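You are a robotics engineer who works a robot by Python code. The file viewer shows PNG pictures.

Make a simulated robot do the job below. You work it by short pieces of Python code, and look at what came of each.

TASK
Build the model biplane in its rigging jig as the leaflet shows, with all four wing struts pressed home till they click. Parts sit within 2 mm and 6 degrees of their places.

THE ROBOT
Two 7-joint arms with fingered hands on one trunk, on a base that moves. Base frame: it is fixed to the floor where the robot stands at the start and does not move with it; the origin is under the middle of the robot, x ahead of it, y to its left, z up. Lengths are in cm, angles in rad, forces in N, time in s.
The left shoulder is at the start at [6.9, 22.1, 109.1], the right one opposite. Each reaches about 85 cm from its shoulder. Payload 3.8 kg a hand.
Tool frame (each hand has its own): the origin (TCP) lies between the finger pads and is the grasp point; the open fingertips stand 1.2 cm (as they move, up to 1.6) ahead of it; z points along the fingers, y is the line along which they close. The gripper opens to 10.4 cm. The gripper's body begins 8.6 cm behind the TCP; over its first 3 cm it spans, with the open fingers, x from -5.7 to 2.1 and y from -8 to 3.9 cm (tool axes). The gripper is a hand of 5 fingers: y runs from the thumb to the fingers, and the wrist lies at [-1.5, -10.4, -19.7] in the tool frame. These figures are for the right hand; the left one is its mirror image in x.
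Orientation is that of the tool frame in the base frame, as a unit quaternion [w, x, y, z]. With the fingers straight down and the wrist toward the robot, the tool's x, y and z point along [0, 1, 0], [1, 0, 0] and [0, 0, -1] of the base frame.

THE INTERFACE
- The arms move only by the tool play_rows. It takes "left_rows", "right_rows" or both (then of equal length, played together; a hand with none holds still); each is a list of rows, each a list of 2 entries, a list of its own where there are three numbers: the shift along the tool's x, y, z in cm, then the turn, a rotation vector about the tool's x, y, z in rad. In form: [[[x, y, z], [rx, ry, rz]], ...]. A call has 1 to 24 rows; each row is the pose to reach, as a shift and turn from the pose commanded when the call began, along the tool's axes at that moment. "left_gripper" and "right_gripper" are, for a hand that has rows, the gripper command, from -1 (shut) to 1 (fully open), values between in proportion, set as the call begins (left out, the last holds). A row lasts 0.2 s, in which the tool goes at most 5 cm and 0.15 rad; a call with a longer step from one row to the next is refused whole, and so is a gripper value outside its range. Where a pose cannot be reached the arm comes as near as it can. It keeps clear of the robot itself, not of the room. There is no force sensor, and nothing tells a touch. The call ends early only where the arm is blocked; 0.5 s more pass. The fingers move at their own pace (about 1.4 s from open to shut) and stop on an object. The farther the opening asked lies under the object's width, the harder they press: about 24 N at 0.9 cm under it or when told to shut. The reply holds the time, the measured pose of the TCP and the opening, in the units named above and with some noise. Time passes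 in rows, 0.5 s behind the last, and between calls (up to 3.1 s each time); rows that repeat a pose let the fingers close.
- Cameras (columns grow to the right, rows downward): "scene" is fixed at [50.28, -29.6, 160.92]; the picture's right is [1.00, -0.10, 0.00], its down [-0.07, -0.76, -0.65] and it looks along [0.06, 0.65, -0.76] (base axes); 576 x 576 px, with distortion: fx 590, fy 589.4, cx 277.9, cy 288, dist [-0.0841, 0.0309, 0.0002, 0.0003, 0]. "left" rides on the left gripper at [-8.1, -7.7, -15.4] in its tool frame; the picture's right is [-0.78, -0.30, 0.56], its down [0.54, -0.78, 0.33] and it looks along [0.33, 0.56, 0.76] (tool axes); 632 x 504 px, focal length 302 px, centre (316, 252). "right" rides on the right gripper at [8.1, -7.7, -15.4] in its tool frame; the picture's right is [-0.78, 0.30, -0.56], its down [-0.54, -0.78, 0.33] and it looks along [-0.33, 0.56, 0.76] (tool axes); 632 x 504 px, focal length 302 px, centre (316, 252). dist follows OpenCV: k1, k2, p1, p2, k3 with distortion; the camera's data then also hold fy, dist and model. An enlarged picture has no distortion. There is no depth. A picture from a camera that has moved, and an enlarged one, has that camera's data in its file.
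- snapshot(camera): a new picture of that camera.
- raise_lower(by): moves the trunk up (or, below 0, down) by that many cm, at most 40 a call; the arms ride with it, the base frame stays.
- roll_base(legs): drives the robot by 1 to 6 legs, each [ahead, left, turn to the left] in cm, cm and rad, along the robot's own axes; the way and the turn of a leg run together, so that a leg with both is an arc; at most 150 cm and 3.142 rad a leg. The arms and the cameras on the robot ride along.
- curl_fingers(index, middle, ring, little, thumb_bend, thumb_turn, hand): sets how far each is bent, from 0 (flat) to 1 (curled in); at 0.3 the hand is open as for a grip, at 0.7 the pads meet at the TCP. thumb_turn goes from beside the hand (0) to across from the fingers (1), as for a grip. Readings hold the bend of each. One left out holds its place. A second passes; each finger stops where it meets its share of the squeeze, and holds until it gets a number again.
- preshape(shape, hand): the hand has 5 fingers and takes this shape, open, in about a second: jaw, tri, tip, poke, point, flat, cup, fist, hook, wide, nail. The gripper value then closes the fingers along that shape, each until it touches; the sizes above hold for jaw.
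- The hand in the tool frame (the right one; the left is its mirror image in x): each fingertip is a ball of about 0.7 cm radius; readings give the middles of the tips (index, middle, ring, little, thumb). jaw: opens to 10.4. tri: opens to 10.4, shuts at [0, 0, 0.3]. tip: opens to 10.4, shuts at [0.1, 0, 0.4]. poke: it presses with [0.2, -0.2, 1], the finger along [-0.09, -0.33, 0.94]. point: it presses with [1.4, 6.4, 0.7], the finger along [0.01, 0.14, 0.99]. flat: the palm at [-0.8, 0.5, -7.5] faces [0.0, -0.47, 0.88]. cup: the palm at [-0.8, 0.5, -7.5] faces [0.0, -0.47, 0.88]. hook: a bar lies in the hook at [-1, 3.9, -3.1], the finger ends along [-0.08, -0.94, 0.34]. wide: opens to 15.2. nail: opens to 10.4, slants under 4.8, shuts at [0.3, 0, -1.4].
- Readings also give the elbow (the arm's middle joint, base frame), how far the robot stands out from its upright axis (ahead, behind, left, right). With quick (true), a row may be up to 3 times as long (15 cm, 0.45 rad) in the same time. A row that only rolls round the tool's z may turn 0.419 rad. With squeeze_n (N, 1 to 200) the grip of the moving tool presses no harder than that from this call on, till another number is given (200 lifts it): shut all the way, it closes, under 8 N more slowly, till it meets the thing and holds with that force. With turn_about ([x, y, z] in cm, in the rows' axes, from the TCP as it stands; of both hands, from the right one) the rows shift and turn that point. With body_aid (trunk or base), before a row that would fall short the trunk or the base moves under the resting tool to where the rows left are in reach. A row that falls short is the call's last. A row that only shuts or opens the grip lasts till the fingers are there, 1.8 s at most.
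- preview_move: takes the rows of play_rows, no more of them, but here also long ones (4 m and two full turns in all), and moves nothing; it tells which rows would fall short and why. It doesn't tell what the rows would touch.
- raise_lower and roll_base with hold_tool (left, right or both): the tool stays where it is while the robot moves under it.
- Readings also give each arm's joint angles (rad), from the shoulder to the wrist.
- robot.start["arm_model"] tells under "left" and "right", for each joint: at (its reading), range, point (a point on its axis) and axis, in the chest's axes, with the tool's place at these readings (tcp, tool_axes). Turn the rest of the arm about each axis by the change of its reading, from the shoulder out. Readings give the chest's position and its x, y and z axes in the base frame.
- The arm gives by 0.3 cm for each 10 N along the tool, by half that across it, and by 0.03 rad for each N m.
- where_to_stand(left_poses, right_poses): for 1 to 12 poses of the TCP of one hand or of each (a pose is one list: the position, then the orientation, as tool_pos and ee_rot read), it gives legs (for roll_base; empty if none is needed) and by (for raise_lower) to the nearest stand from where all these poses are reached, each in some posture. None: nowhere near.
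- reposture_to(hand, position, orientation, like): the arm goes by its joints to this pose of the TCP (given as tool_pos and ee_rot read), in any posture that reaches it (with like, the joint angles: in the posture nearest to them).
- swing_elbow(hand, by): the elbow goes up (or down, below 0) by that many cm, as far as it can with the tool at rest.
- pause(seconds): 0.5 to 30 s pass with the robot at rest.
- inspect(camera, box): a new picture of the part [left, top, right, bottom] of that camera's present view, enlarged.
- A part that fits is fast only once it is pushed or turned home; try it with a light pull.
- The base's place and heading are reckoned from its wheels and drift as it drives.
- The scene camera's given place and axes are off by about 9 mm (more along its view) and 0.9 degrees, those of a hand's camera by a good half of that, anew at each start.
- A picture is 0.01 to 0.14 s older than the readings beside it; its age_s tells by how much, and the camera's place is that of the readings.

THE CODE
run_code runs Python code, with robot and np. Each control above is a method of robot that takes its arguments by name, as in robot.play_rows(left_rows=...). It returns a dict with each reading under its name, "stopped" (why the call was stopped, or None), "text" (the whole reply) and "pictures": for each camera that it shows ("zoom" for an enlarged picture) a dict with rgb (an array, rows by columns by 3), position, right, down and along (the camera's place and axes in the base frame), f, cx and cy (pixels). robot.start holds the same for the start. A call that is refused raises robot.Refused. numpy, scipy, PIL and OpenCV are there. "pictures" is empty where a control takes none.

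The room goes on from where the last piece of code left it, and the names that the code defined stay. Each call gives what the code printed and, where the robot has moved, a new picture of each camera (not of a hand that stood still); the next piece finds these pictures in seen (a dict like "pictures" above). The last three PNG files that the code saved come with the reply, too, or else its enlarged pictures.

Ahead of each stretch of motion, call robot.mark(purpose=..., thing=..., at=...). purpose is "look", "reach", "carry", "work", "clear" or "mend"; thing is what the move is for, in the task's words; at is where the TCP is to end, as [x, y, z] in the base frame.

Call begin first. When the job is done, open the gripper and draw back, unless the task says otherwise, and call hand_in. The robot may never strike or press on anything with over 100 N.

Request:
begin()

```text
The code runs in /workdir/runs/start0.
clock: 0.0
left_tool_pos: [35.41, 40.12, 116.03]
left_ee_rot: [-0.001, 0.707, 0.708, 0.0]
left_grip_width: 10.36
left_shape: jaw
left_bend: [0.3, 0.3, 0.3, 0.3, 0.3, 0.97]
left_fingertips: [[-0.59, 5.79, 0.31], [1.04, 5.91, 0.44], [2.82, 5.95, -0.06], [4.36, 5.7, -1.9], [0.02, -5.88, 0.24]]
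left_joint angles: [0.501, 1.457, 0.731, 2.039, 1.648, -1.955, 0.422]
left_elbow: [9.27, 50.86, 108.35]
right_tool_pos: [42.9, 4.36, 112.63]
right_ee_rot: [0.0, 0.707, 0.707, 0.0]
right_grip_width: 10.36
right_shape: jaw
right_bend: [0.3, 0.3, 0.3, 0.3, 0.3, 0.97]
right_fingertips: [[0.57, 5.81, 0.29], [-1.06, 5.87, 0.42], [-2.8, 5.9, -0.03], [-4.39, 5.69, -1.89], [0.04, -5.89, 0.18]]
right_joint angles: [2.093, 0.271, -1.155, 1.831, -1.817, 1.951, -1.696]
right_elbow: [34.08, -27.14, 119.32]
trunk travel left (down, up): [-17.5, 28.1]
robot x, y, heading: [-0.01, 0.01, -0.005]
stands out: [50.5, 31.6, 57.9, 33.5]
chest position: [3.08, 0.0, 109.86]
chest axes: [[0.9785, 0.0, -0.2061], [0.0, 1.0, -0.0001], [0.2061, 0.0001, 0.9785]]
at 0 s; pictures: scene, right, left
```

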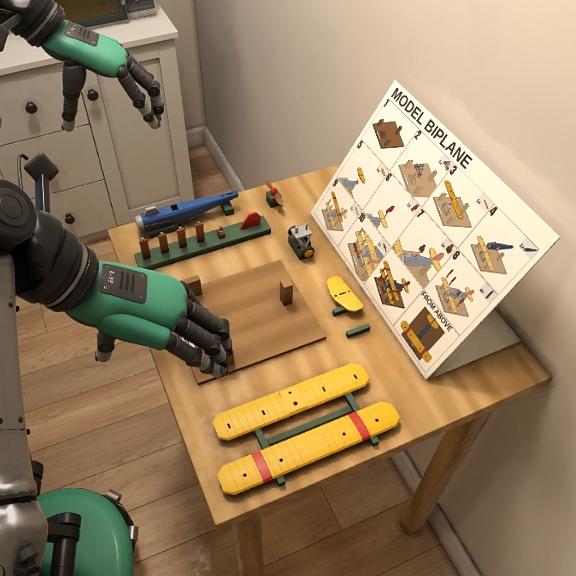

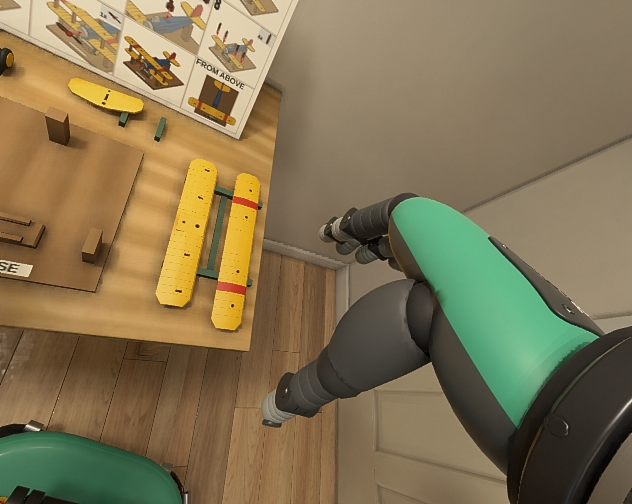

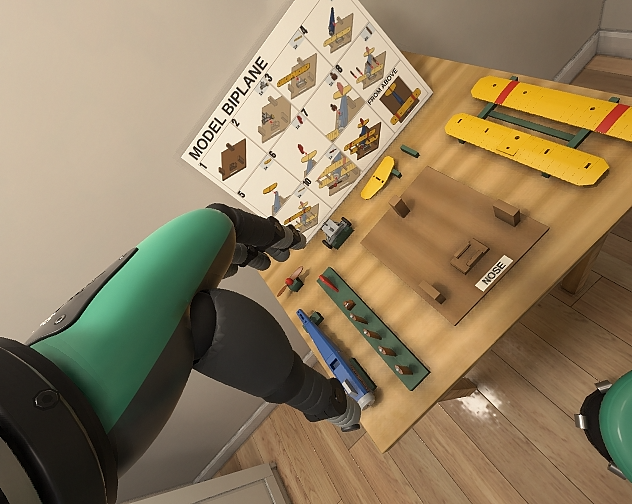

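```python
from PIL import Image
import cv2
print(robot.start.keys())
for k,v in robot.start['pictures'].items():
    print(k,{a:b for a,b in v.items() if a!='rgb'})
print(robot.start['arm_model'])
r=robot.inspect(camera='scene',box=[305,70,565,330])
print(r['text'])
print({a:b for a,b in r['pictures']['zoom'].items() if a!='rgb'}, r['pictures']['zoom']['rgb'].shape)
```

```text
dict_keys(['stopped', 'text', 'clock', 'left_tool_pos', 'left_ee_rot', 'left_grip_width', 'left_shape', 'left_bend', 'left_fingertips', 'left_joint angles', 'left_elbow', 'right_tool_pos', 'right_ee_rot', 'right_grip_width', 'right_shape', 'right_bend', 'right_fingertips', 'right_joint angles', 'right_elbow', 'trunk travel left (down, up)', 'robot x, y, heading', 'stands out', 'chest position', 'chest axes', 'pictures', 'arm_model'])
scene {'position': array([ 50.28, -29.6 , 160.92]), 'right': array([ 0.9954, -0.0959,  0.    ]), 'down': array([-0.073 , -0.7572, -0.6491]), 'along': array([ 0.0623,  0.6461, -0.7607]), 'f': 590.0, 'cx': 277.9, 'cy': 288.0, 'fy': 589.4, 'dist': array([-0.0841,  0.0309,  0.0002,  0.0003,  0.    ]), 'model': 'radial', 'age_s': 0.116}
right {'position': array([ 35.19,  12.38, 128.14]), 'right': array([ 0.2972, -0.7763,  0.5559]), 'down': array([-0.7765, -0.5353, -0.3324]), 'along': array([ 0.5556, -0.3329, -0.7619]), 'f': 302.3, 'cx': 316.0, 'cy': 252.0, 'age_s': 0.096}
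left {'position': array([ 27.72,  31.89, 131.6 ]), 'right': array([-0.2968, -0.7769, -0.5553]), 'down': array([-0.7776,  0.5342, -0.3317]), 'along': array([ 0.5542,  0.3333, -0.7627]), 'f': 302.3, 'cx': 316.0, 'cy': 252.0, 'age_s': 0.126}
{'left': {'at': [0.50143, 1.45735, 0.73147, 2.03854, 1.64777, -1.95512, 0.42289], 'range': [[-1.15192, 2.96706], [-0.40143, 2.56563], [-2.56563, 2.56563], [0.03491, 2.51327], [-2.86234, 2.86234], [-2.00713, 2.00713], [-3.00197, 3.00197]], 'point': [[3.97, 15.19, 0.02], [3.97, 22.1, 0.02], [4.45, 30.8, -0.84], [6.54, 51.33, -0.09], [10.0, 50.06, 10.17], [16.09, 41.58, 29.88], [20.23, 41.57, 26.26]], 'axis': [[0.0, -1.0, -0.0001], [0.8768, 0.0, 0.4809], [-0.0544, -0.9936, 0.0991], [0.9412, -0.0842, -0.3271], [-0.2731, 0.3806, -0.8835], [-0.2707, -0.9117, -0.309], [-0.7534, 0.0008, 0.6575]], 'slides': [False, False, False, False, False, False, False], 'tcp': [30.37, 40.06, 12.73], 'tool_axes': [[0.0009, 1.0, -0.0003], [0.9786, -0.0008, 0.206], [0.206, -0.0004, -0.9786]]}, 'right': {'at': [2.09178, 0.27, -1.15628, 1.83015, -1.81671, 1.95163, -1.69681], 'range': [[-1.15192, 2.96706], [-0.40143, 2.56563], [-2.56563, 2.56563], [0.03491, 2.51327], [-2.86234, 2.86234], [-2.00713, 2.00713], [-3.00197, 3.00197]], 'point': [[3.97, -15.22, 0.02], [3.97, -22.12, 0.02], [11.29, -24.46, 4.22], [28.41, -27.31, 15.43], [28.67, -17.74, 20.64], [24.13, 2.81, 28.05], [28.27, 2.81, 24.43]], 'axis': [[0.0, -1.0, -0.0001], [0.498, 0.0001, -0.8672], [0.8358, -0.2668, 0.4799], [-0.549, -0.3883, 0.7401], [-0.2035, 0.921, 0.3322], [-0.6526, 0.1254, -0.7473], [0.7532, 0.0001, -0.6578]], 'slides': [False, False, False, False, False, False, False], 'tcp': [38.41, 4.31, 10.9], 'tool_axes': [[-0.0002, 1.0, -0.0001], [0.9786, 0.0003, 0.2057], [0.2057, -0.0001, -0.9786]]}}
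2.15 times; it has an f, cx and cy of its own
{'position': array([ 50.28, -29.6 , 160.92]), 'right': array([ 0.9954, -0.0959,  0.    ]), 'down': array([-0.073 , -0.7572, -0.6491]), 'along': array([ 0.0623,  0.6461, -0.7607]), 'f': 1266.8, 'cx': -58.3, 'cy': 483.0, 'age_s': 0.116} (576, 576, 3)
at 0 s; pictures: 002_zoom.png
```

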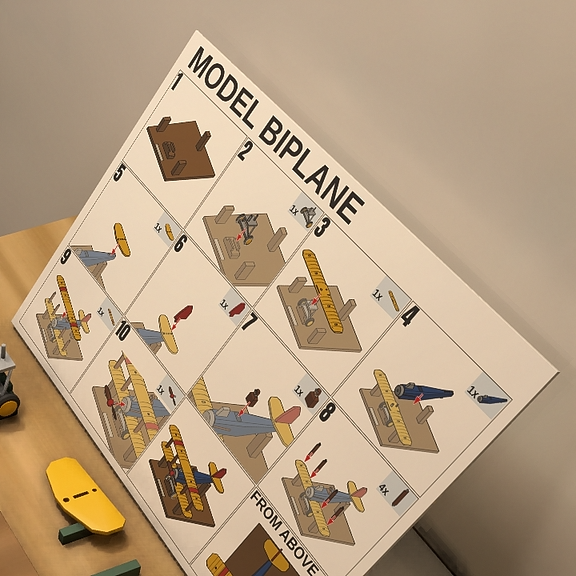

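```python
import os, pickle
def cam(p):
    return {k:(np.array(v,float) if k in('position','right','down','along') else v) for k,v in p.items()}
def proj(p,P):
    P=np.atleast_2d(np.array(P,float))-p['position']
    x=P@p['right'];y=P@p['down'];z=P@p['along']
    x=x/z;y=y/z
    if 'dist' in p:
        k1,k2,p1,p2,k3=p['dist'];r2=x*x+y*y
        d=1+k1*r2+k2*r2*r2
        x,y=x*d+2*p1*x*y+p2*(r2+2*x*x),y*d+p1*(r2+2*y*y)+2*p2*x*y
    return np.stack([p['cx']+p['f']*x,p['cy']+p.get('fy',p['f'])*y],-1)
def ray(p,u,v):
    x=(u-p['cx'])/p['f'];y=(v-p['cy'])/p.get('fy',p['f'])
    if 'dist' in p:
        k1,k2,p1,p2,k3=p['dist'];x0,y0=x,y
        for i in range(10):
            r2=x*x+y*y;d=1+k1*r2+k2*r2*r2
            x,y=(x0-2*p1*x*y-p2*(r2+2*x*x))/d,(y0-p1*(r2+2*y*y)-2*p2*x*y)/d
    d=p['along']+x*p['right']+y*p['down']
    return d/np.linalg.norm(d)
def onz(p,u,v,z):
    d=ray(p,u,v);return p['position']+d*(z-p['position'][2])/d[2]
def tri(obs):
    A=np.zeros((3,3));b=np.zeros(3)
    for p,u,v in obs:
        d=ray(p,u,v);M=np.eye(3)-np.outer(d,d);A+=M;b+=M@p['position']
    P=np.linalg.solve(A,b)
    return P,[float(np.linalg.norm(np.cross(P-p['position'],ray(p,u,v)))) for p,u,v in obs]
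def zoom(c,box):
    return cam(robot.inspect(camera=c,box=[int(b) for b in box])['pictures']['zoom'])
def mosaic(c,box,S=6,tile=None):
    # virtual pinhole camera with f*S covering the box
    base=cam(robot.snapshot(camera=c)['pictures'][c])
    H,W=base['rgb'].shape[:2]
    l,t,r,b=box
    out=np.zeros((int((b-t)*S),int((r-l)*S),3),np.float32);wt=np.zeros(out.shape[:2],np.float32)
    vc={k:base[k] for k in('position','right','down','along')}
    vc['f']=base['f']*S;vc['cx']=(base['cx']-l)*S;vc['cy']=(base['cy']-t)*S
    tw=int(W/S);th=int(H/S)
    nx=max(1,int(np.ceil((r-l-tw)/(tw*0.85)))+1);ny=max(1,int(np.ceil((b-t-th)/(th*0.85)))+1)
    for x in np.linspace(l,max(l,r-tw),nx):
        for y in np.linspace(t,max(t,b-th),ny):
            x=int(min(max(0,x),W-tw));y=int(min(max(0,y),H-th))
            z=zoom(c,[x,y,x+tw,y+th])
            s=vc['f']/z['f']
            M=np.array([[s,0,vc['cx']-s*z['cx']+0.5*(s-1)],[0,s,vc['cy']-s*z['cy']+0.5*(s-1)]])
            h,w=z['rgb'].shape[:2]
            m=np.outer(np.minimum(np.arange(h)+1,h-np.arange(h)),np.minimum(np.arange(w)+1,w-np.arange(w))).astype(np.float32)
            m2=cv2.warpAffine(m,M,out.shape[1::-1])
            out+=cv2.warpAffine(z['rgb'].astype(np.float32),M,out.shape[1::-1],flags=cv2.INTER_CUBIC,borderMode=cv2.BORDER_REPLICATE)*m2[...,None];wt+=m2
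    vc['rgb']=np.clip(out/np.maximum(wt,1e-6)[...,None],0,255).astype(np.uint8)
    return vc
def save(a,name):
    Image.fromarray(a['rgb'] if isinstance(a,dict) else a).save(name)
S0={k:cam(v) for k,v in robot.start['pictures'].items()}
L=mosaic('scene',[300,70,570,390])
print(L['rgb'].shape)
# leaflet corners in scene
cs=[(395,81),(559,236),(427,378),(310,213)]
pts=np.array([proj(L,S0['scene']['position']+ray(S0['scene'],*c)*100)[0] for c in cs],np.float32)
Hm=cv2.getPerspectiveTransform(pts,np.float32([[0,0],[2000,0],[2000,1600],[0,1600]]))
LF=cv2.warpPerspective(L['rgb'],Hm,(2000,1600),flags=cv2.INTER_CUBIC)
save(LF,'leaf.png')
```

```text
(1920, 1620, 3)
at 0 s; pictures: leaf.png
```

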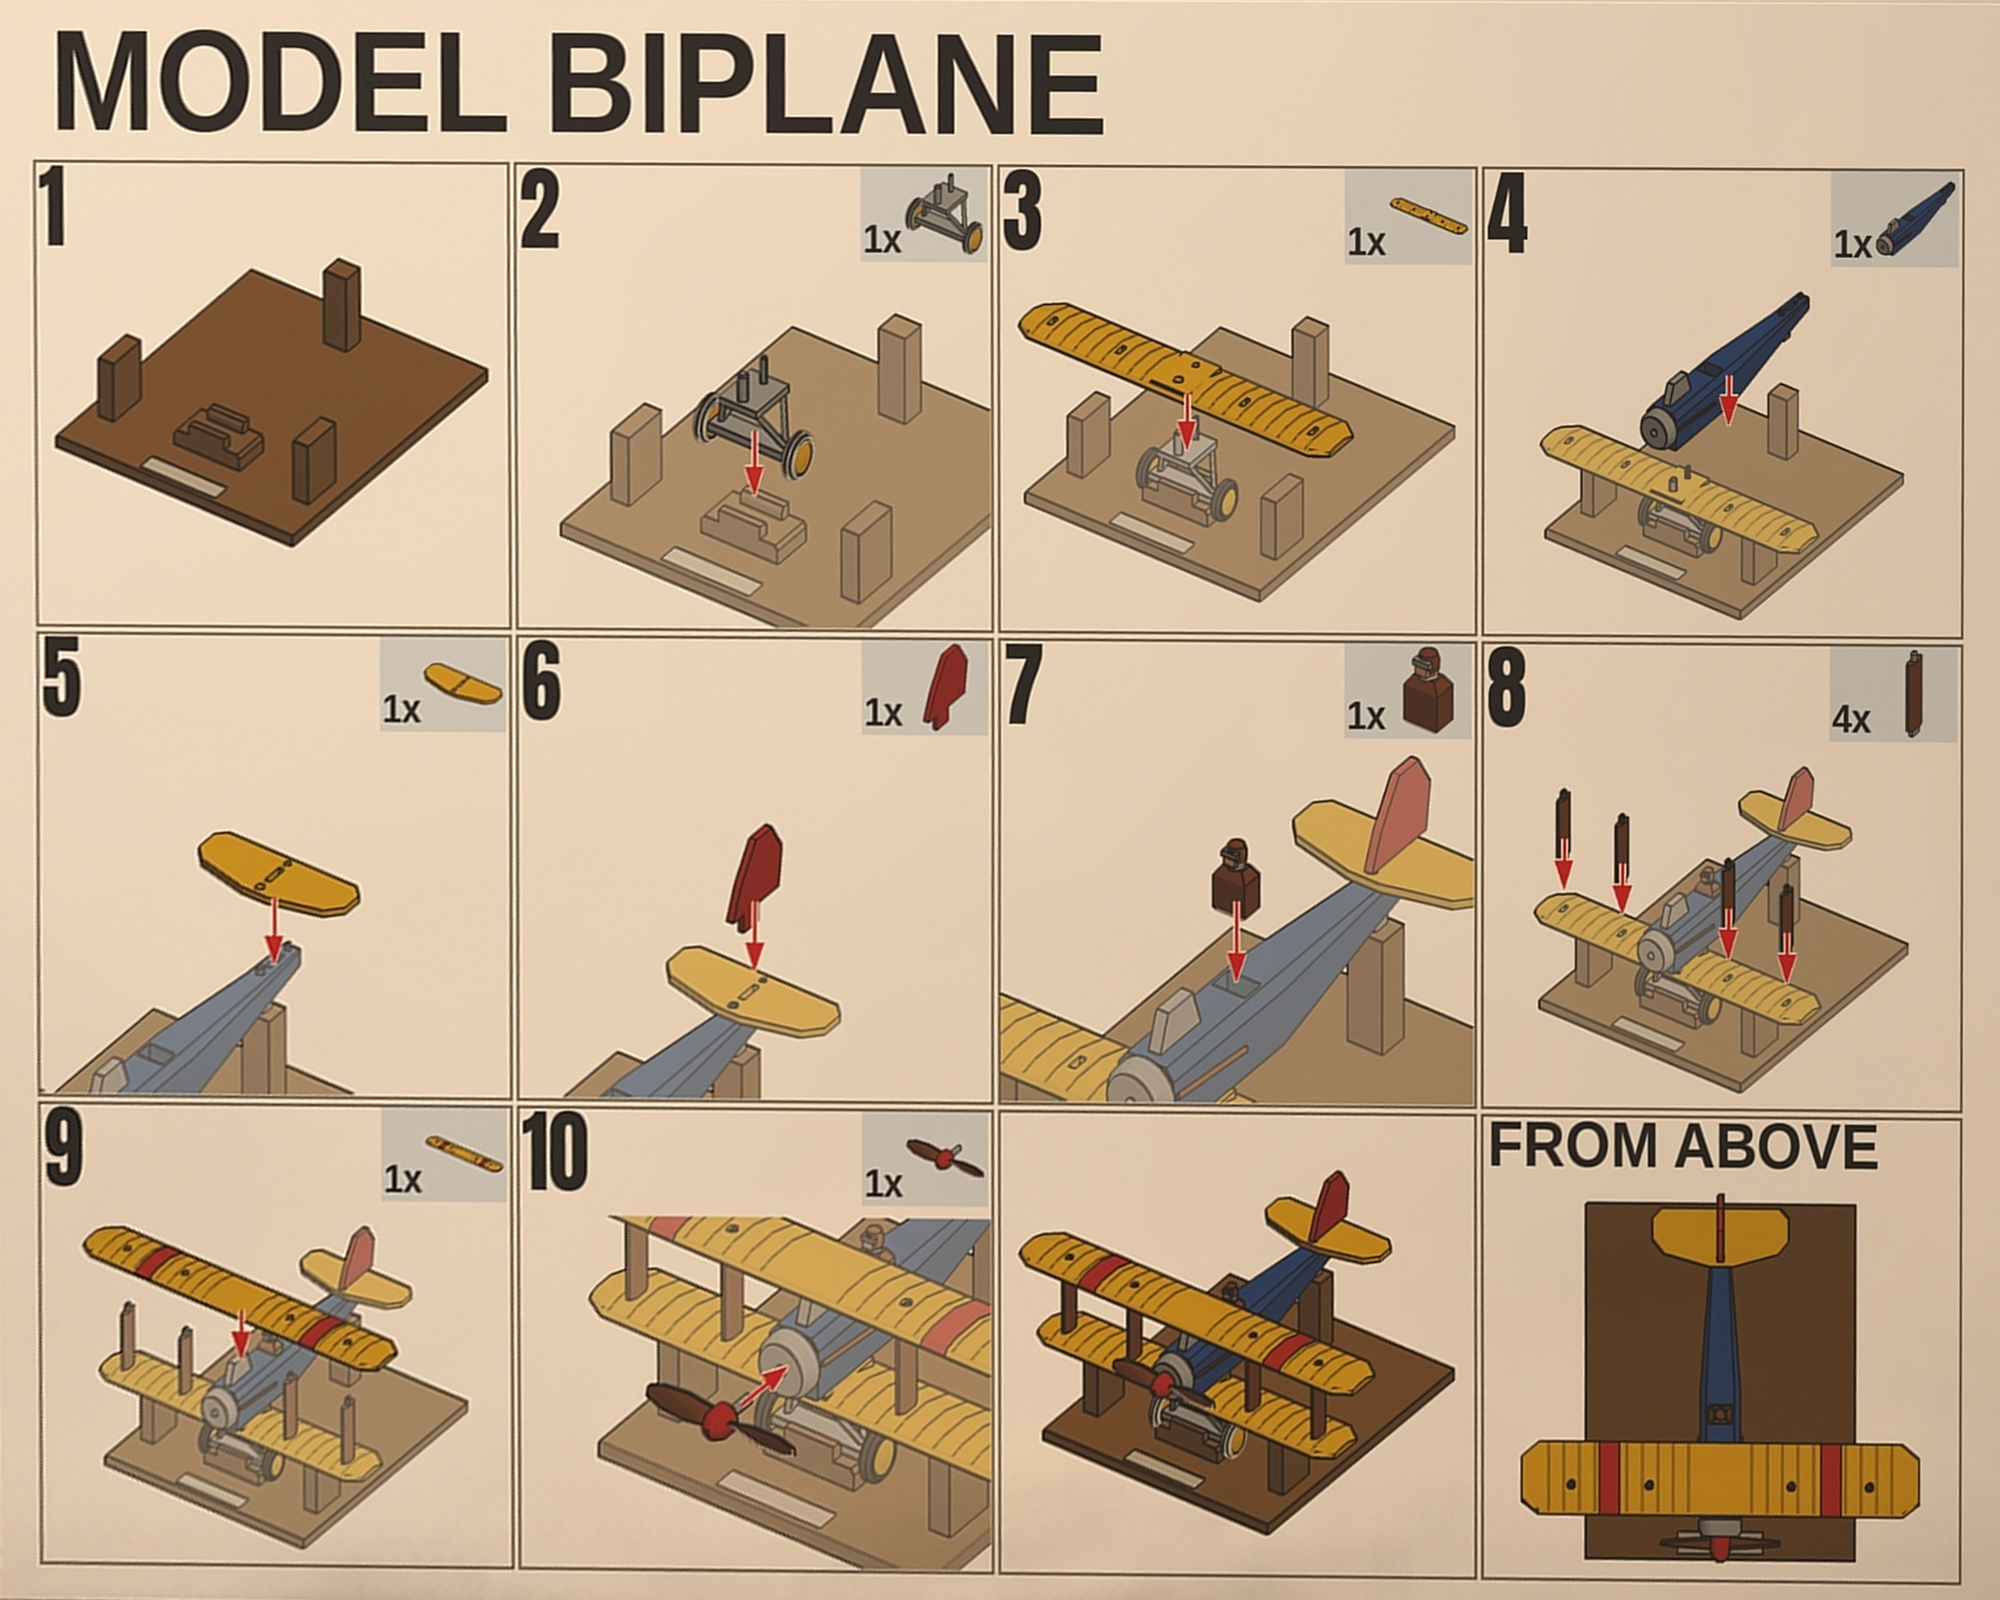

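```python
A=mosaic('scene',[110,160,390,350])
B=mosaic('scene',[170,320,420,520])
save(A,'A.png');save(B,'B.png')
```

```text
at 0 s; pictures: A.png, B.png
```

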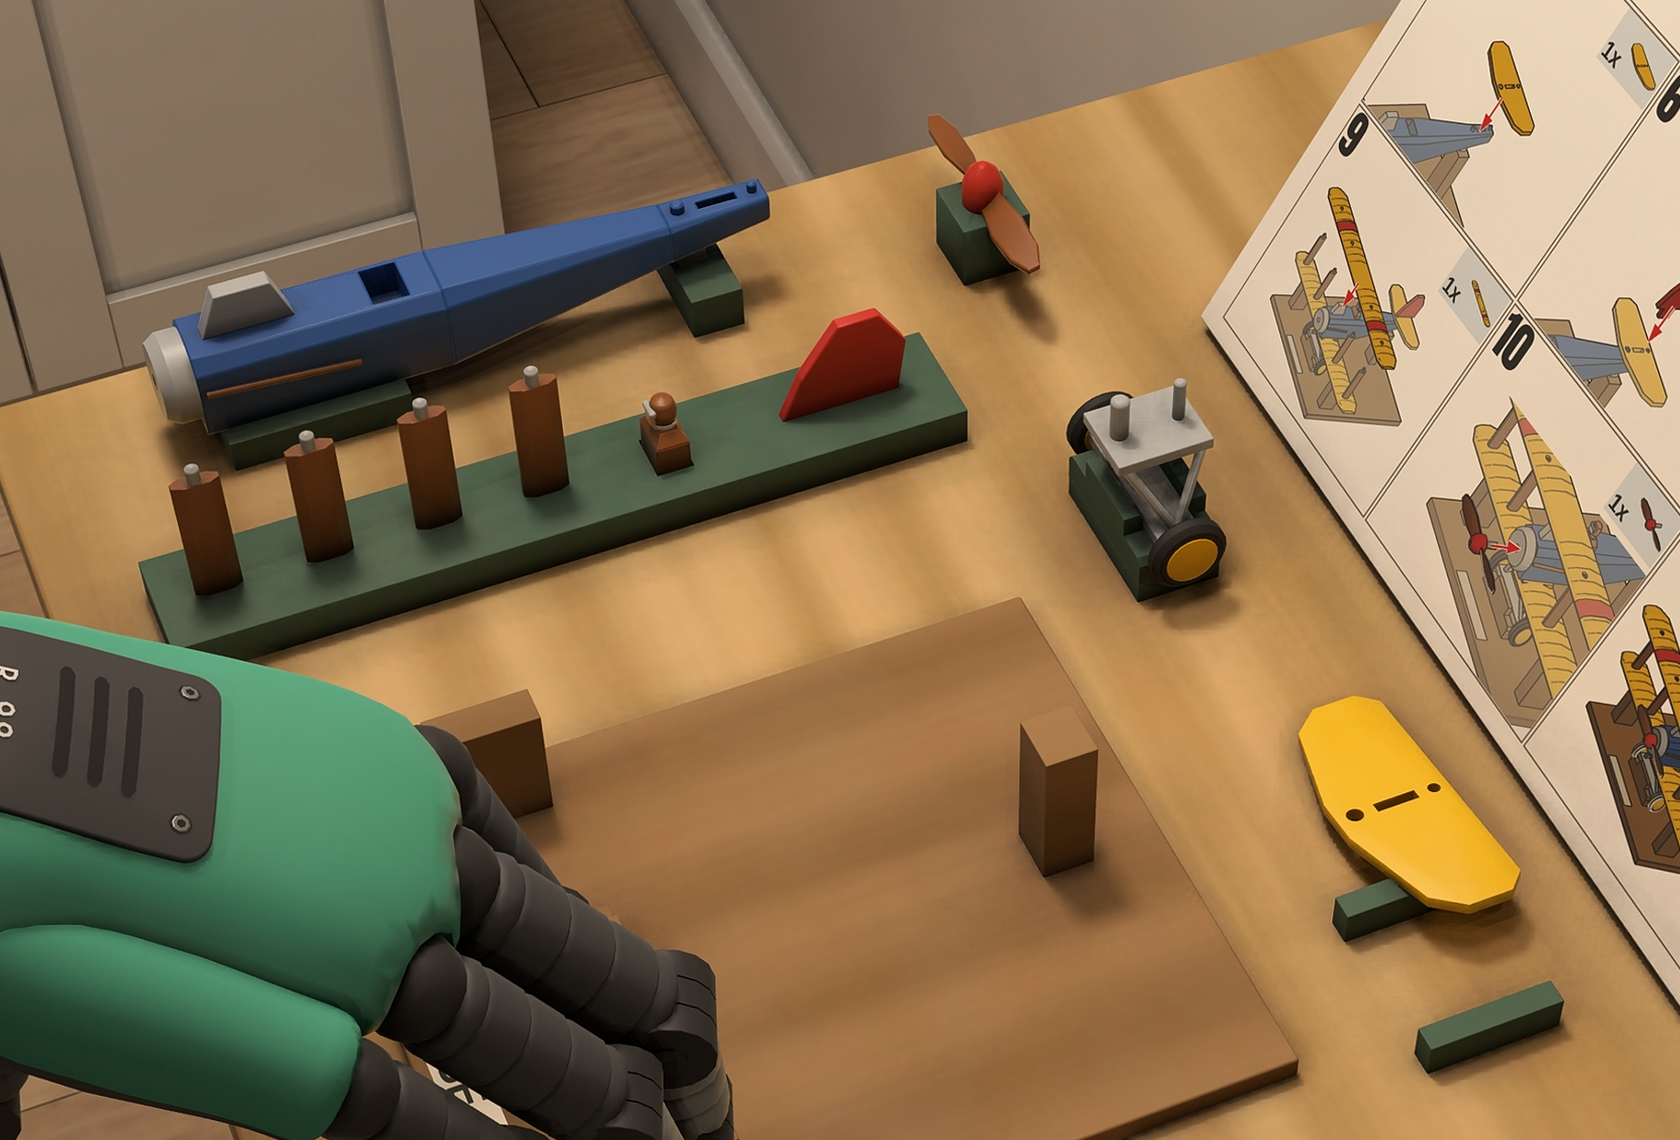

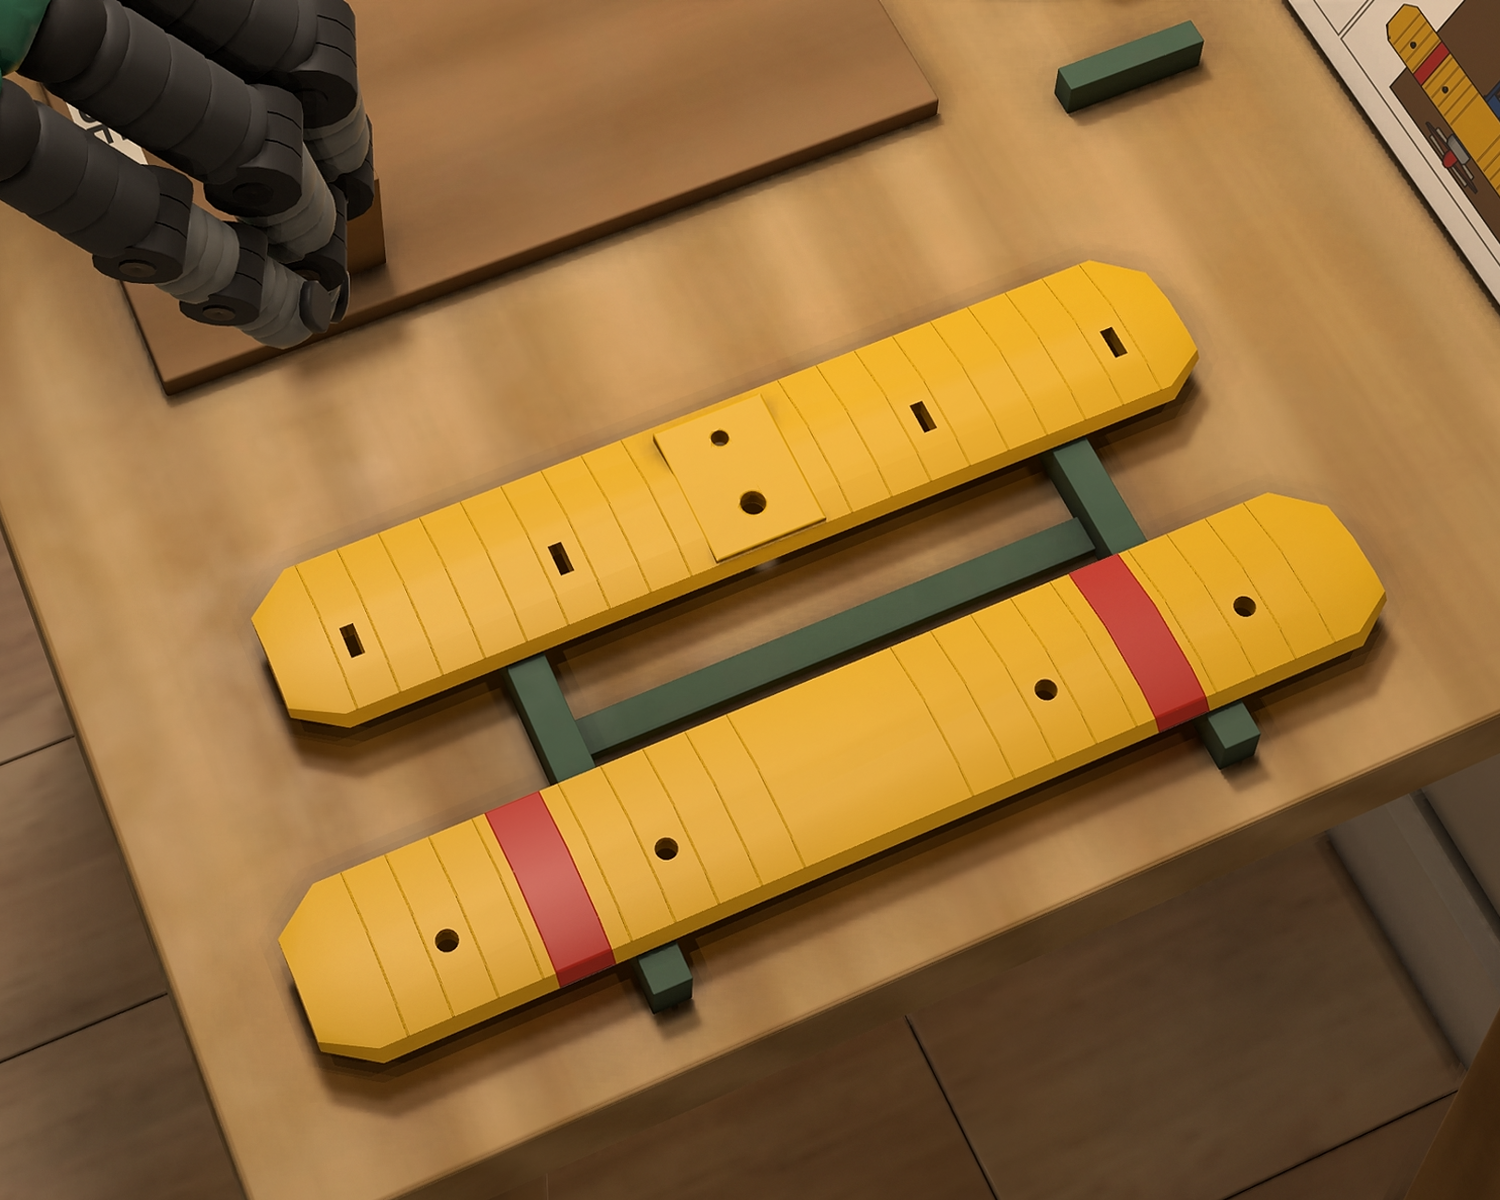

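```python
CL=mosaic('left',[265,190,560,410],S=6)
CL2=mosaic('left',[350,60,632,230],S=6)
CR=mosaic('right',[0,40,280,350],S=6)
save(CL,'CL.png');save(CL2,'CL2.png');save(CR,'CR.png')
```

```text
at 0 s; pictures: CL.png, CL2.png, CR.png
```

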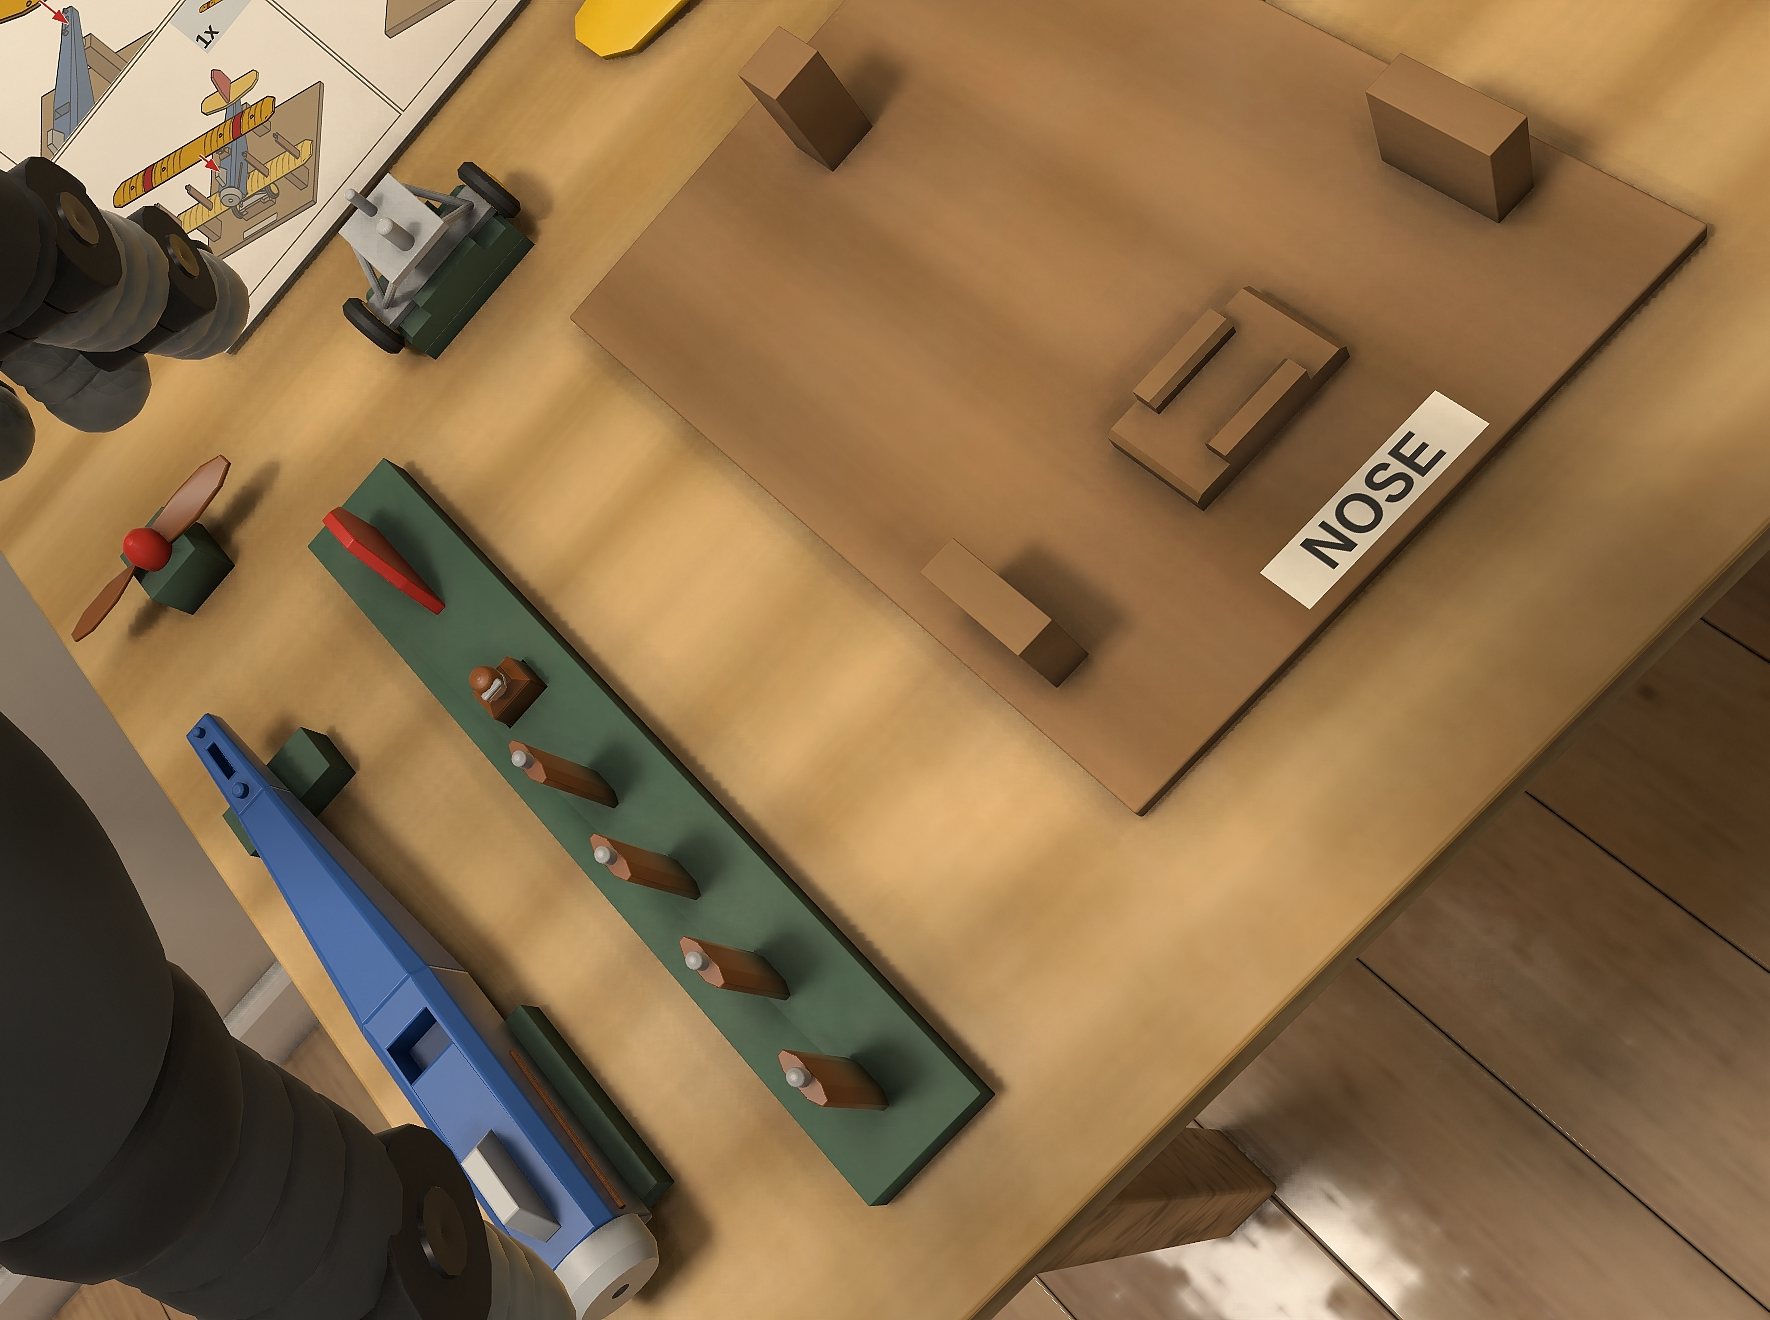

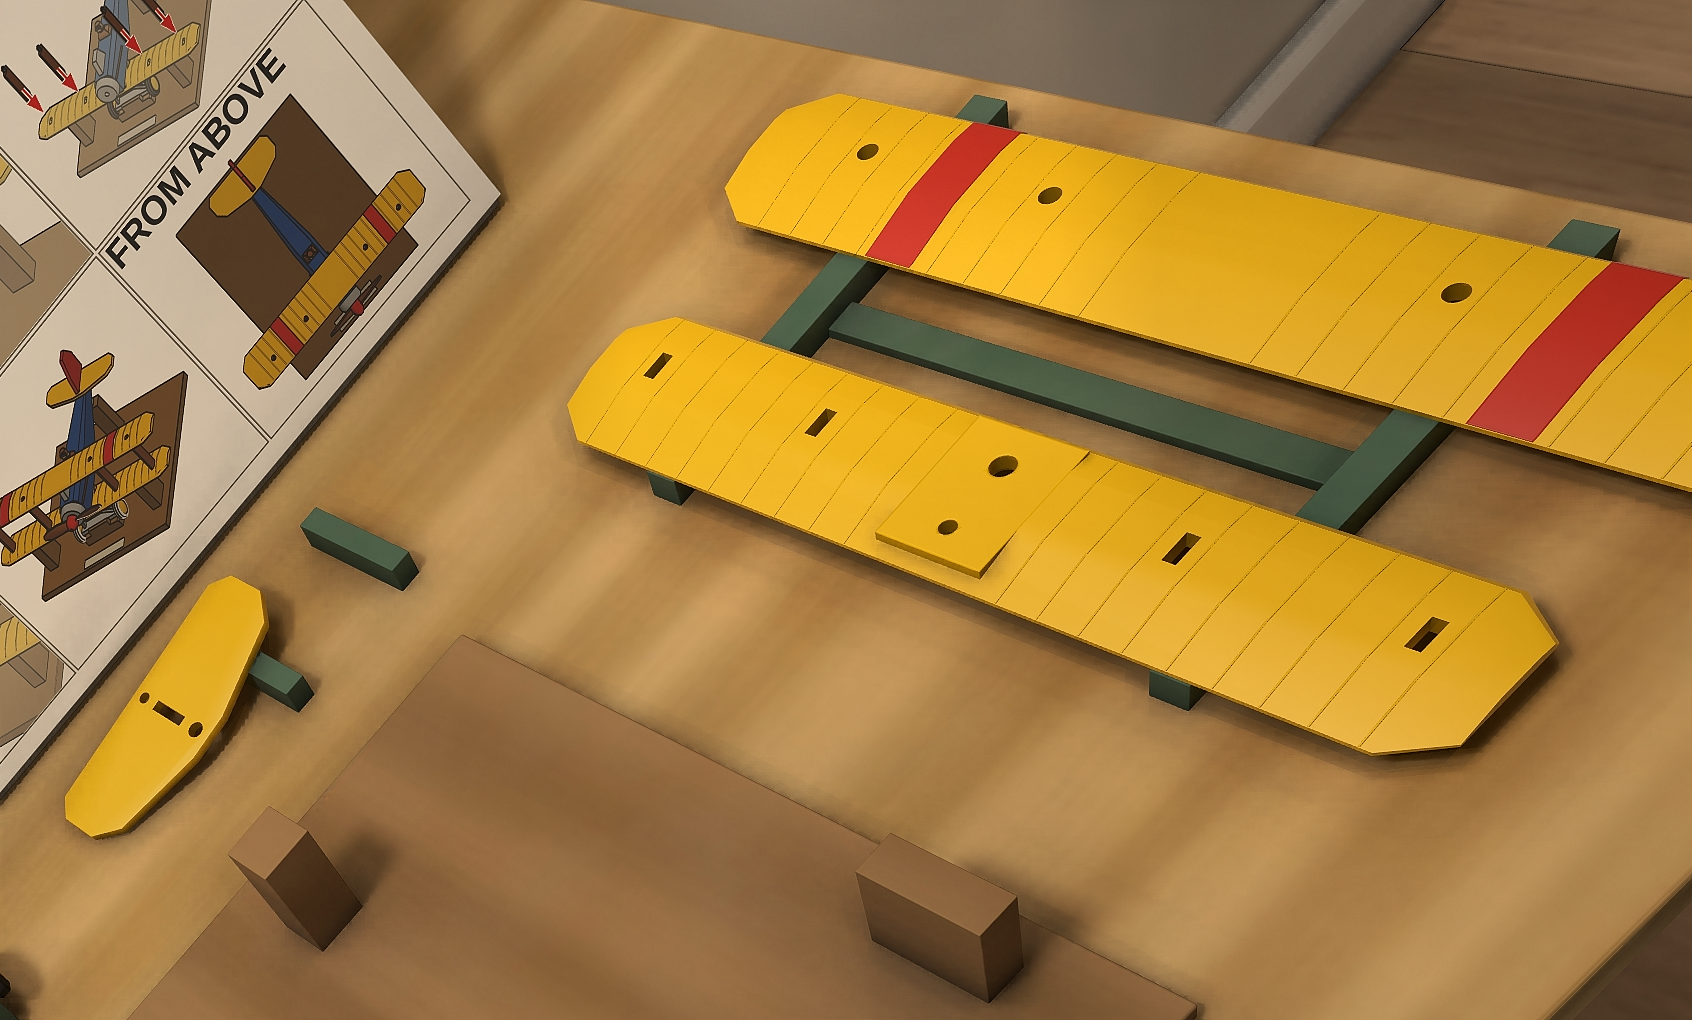

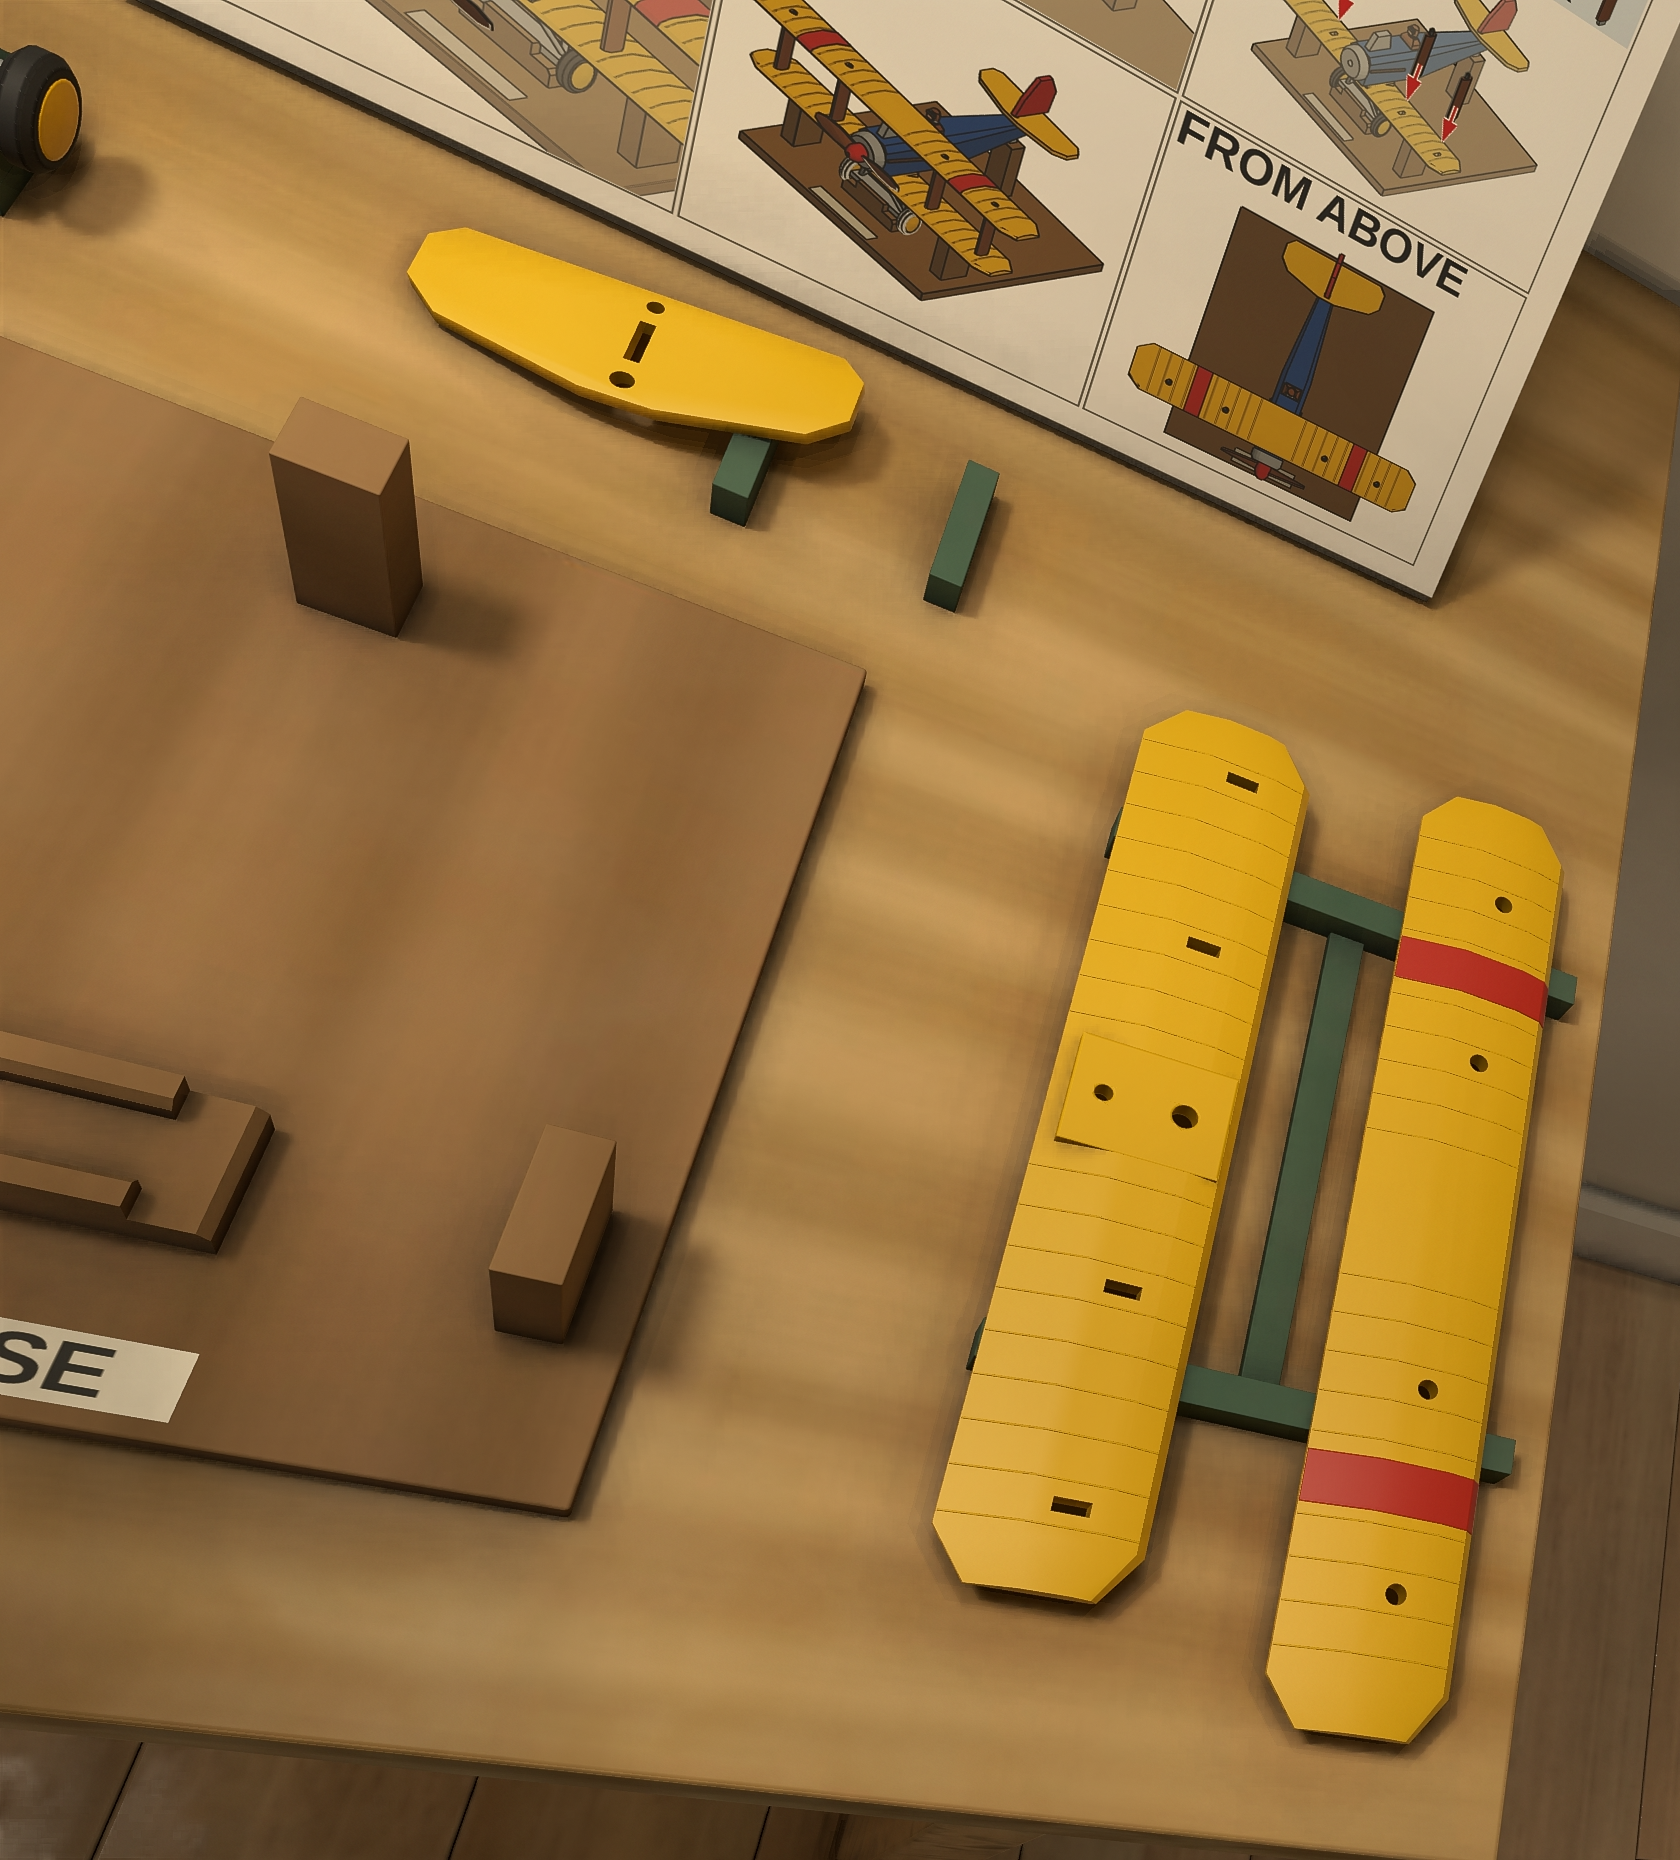

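```python
import time
from scipy.spatial.transform import Rotation as Rot
t=time.time()
ps=[]
for i in range(8):
    r=robot.snapshot(camera='left'); p=r['pictures']['left']
    print(p['position'],p['along'],p['right'],p['age_s'])
print(r.keys(), r['text'], time.time()-t)
for i in range(3):
    p=zoom('left',[100,100,205,184]); print({k:v for k,v in p.items() if k!='rgb'},p['rgb'].shape)
import scipy; print(scipy.__version__, cv2.__version__)
```

```text
[ 27.72  31.89 131.6 ] [ 0.5542  0.3333 -0.7627] [-0.2968 -0.7769 -0.5553] 0.126
[ 27.72  31.89 131.6 ] [ 0.5542  0.3333 -0.7627] [-0.2968 -0.7769 -0.5553] 0.126
[ 27.72  31.89 131.6 ] [ 0.5542  0.3333 -0.7627] [-0.2968 -0.7769 -0.5553] 0.126
[ 27.72  31.89 131.6 ] [ 0.5542  0.3333 -0.7627] [-0.2968 -0.7769 -0.5553] 0.126
[ 27.72  31.89 131.6 ] [ 0.5542  0.3333 -0.7627] [-0.2968 -0.7769 -0.5553] 0.126
[ 27.72  31.89 131.6 ] [ 0.5542  0.3333 -0.7627] [-0.2968 -0.7769 -0.5553] 0.126
[ 27.72  31.89 131.6 ] [ 0.5542  0.3333 -0.7627] [-0.2968 -0.7769 -0.5553] 0.126
[ 27.72  31.89 131.6 ] [ 0.5542  0.3333 -0.7627] [-0.2968 -0.7769 -0.5553] 0.126
dict_keys(['stopped', 'text', 'taken', 'pictures']) taken 5.254259824752808
{'position': array([ 27.72,  31.89, 131.6 ]), 'right': array([-0.2968, -0.7769, -0.5553]), 'down': array([-0.7776,  0.5342, -0.3317]), 'along': array([ 0.5542,  0.3333, -0.7627]), 'f': 1813.7, 'cx': 1297.0, 'cy': 912.0, 'age_s': 0.126} (504, 632, 3)
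{'position': array([ 27.72,  31.89, 131.6 ]), 'right': array([-0.2968, -0.7769, -0.5553]), 'down': array([-0.7776,  0.5342, -0.3317]), 'along': array([ 0.5542,  0.3333, -0.7627]), 'f': 1813.7, 'cx': 1297.0, 'cy': 912.0, 'age_s': 0.126} (504, 632, 3)
{'position': array([ 27.72,  31.89, 131.6 ]), 'right': array([-0.2968, -0.7769, -0.5553]), 'down': array([-0.7776,  0.5342, -0.3317]), 'along': array([ 0.5542,  0.3333, -0.7627]), 'f': 1813.7, 'cx': 1297.0, 'cy': 912.0, 'age_s': 0.126} (504, 632, 3)
1.16.1 4.12.0
at 0 s; pictures: 090_zoom.png, 091_zoom.png, 092_zoom.png
```

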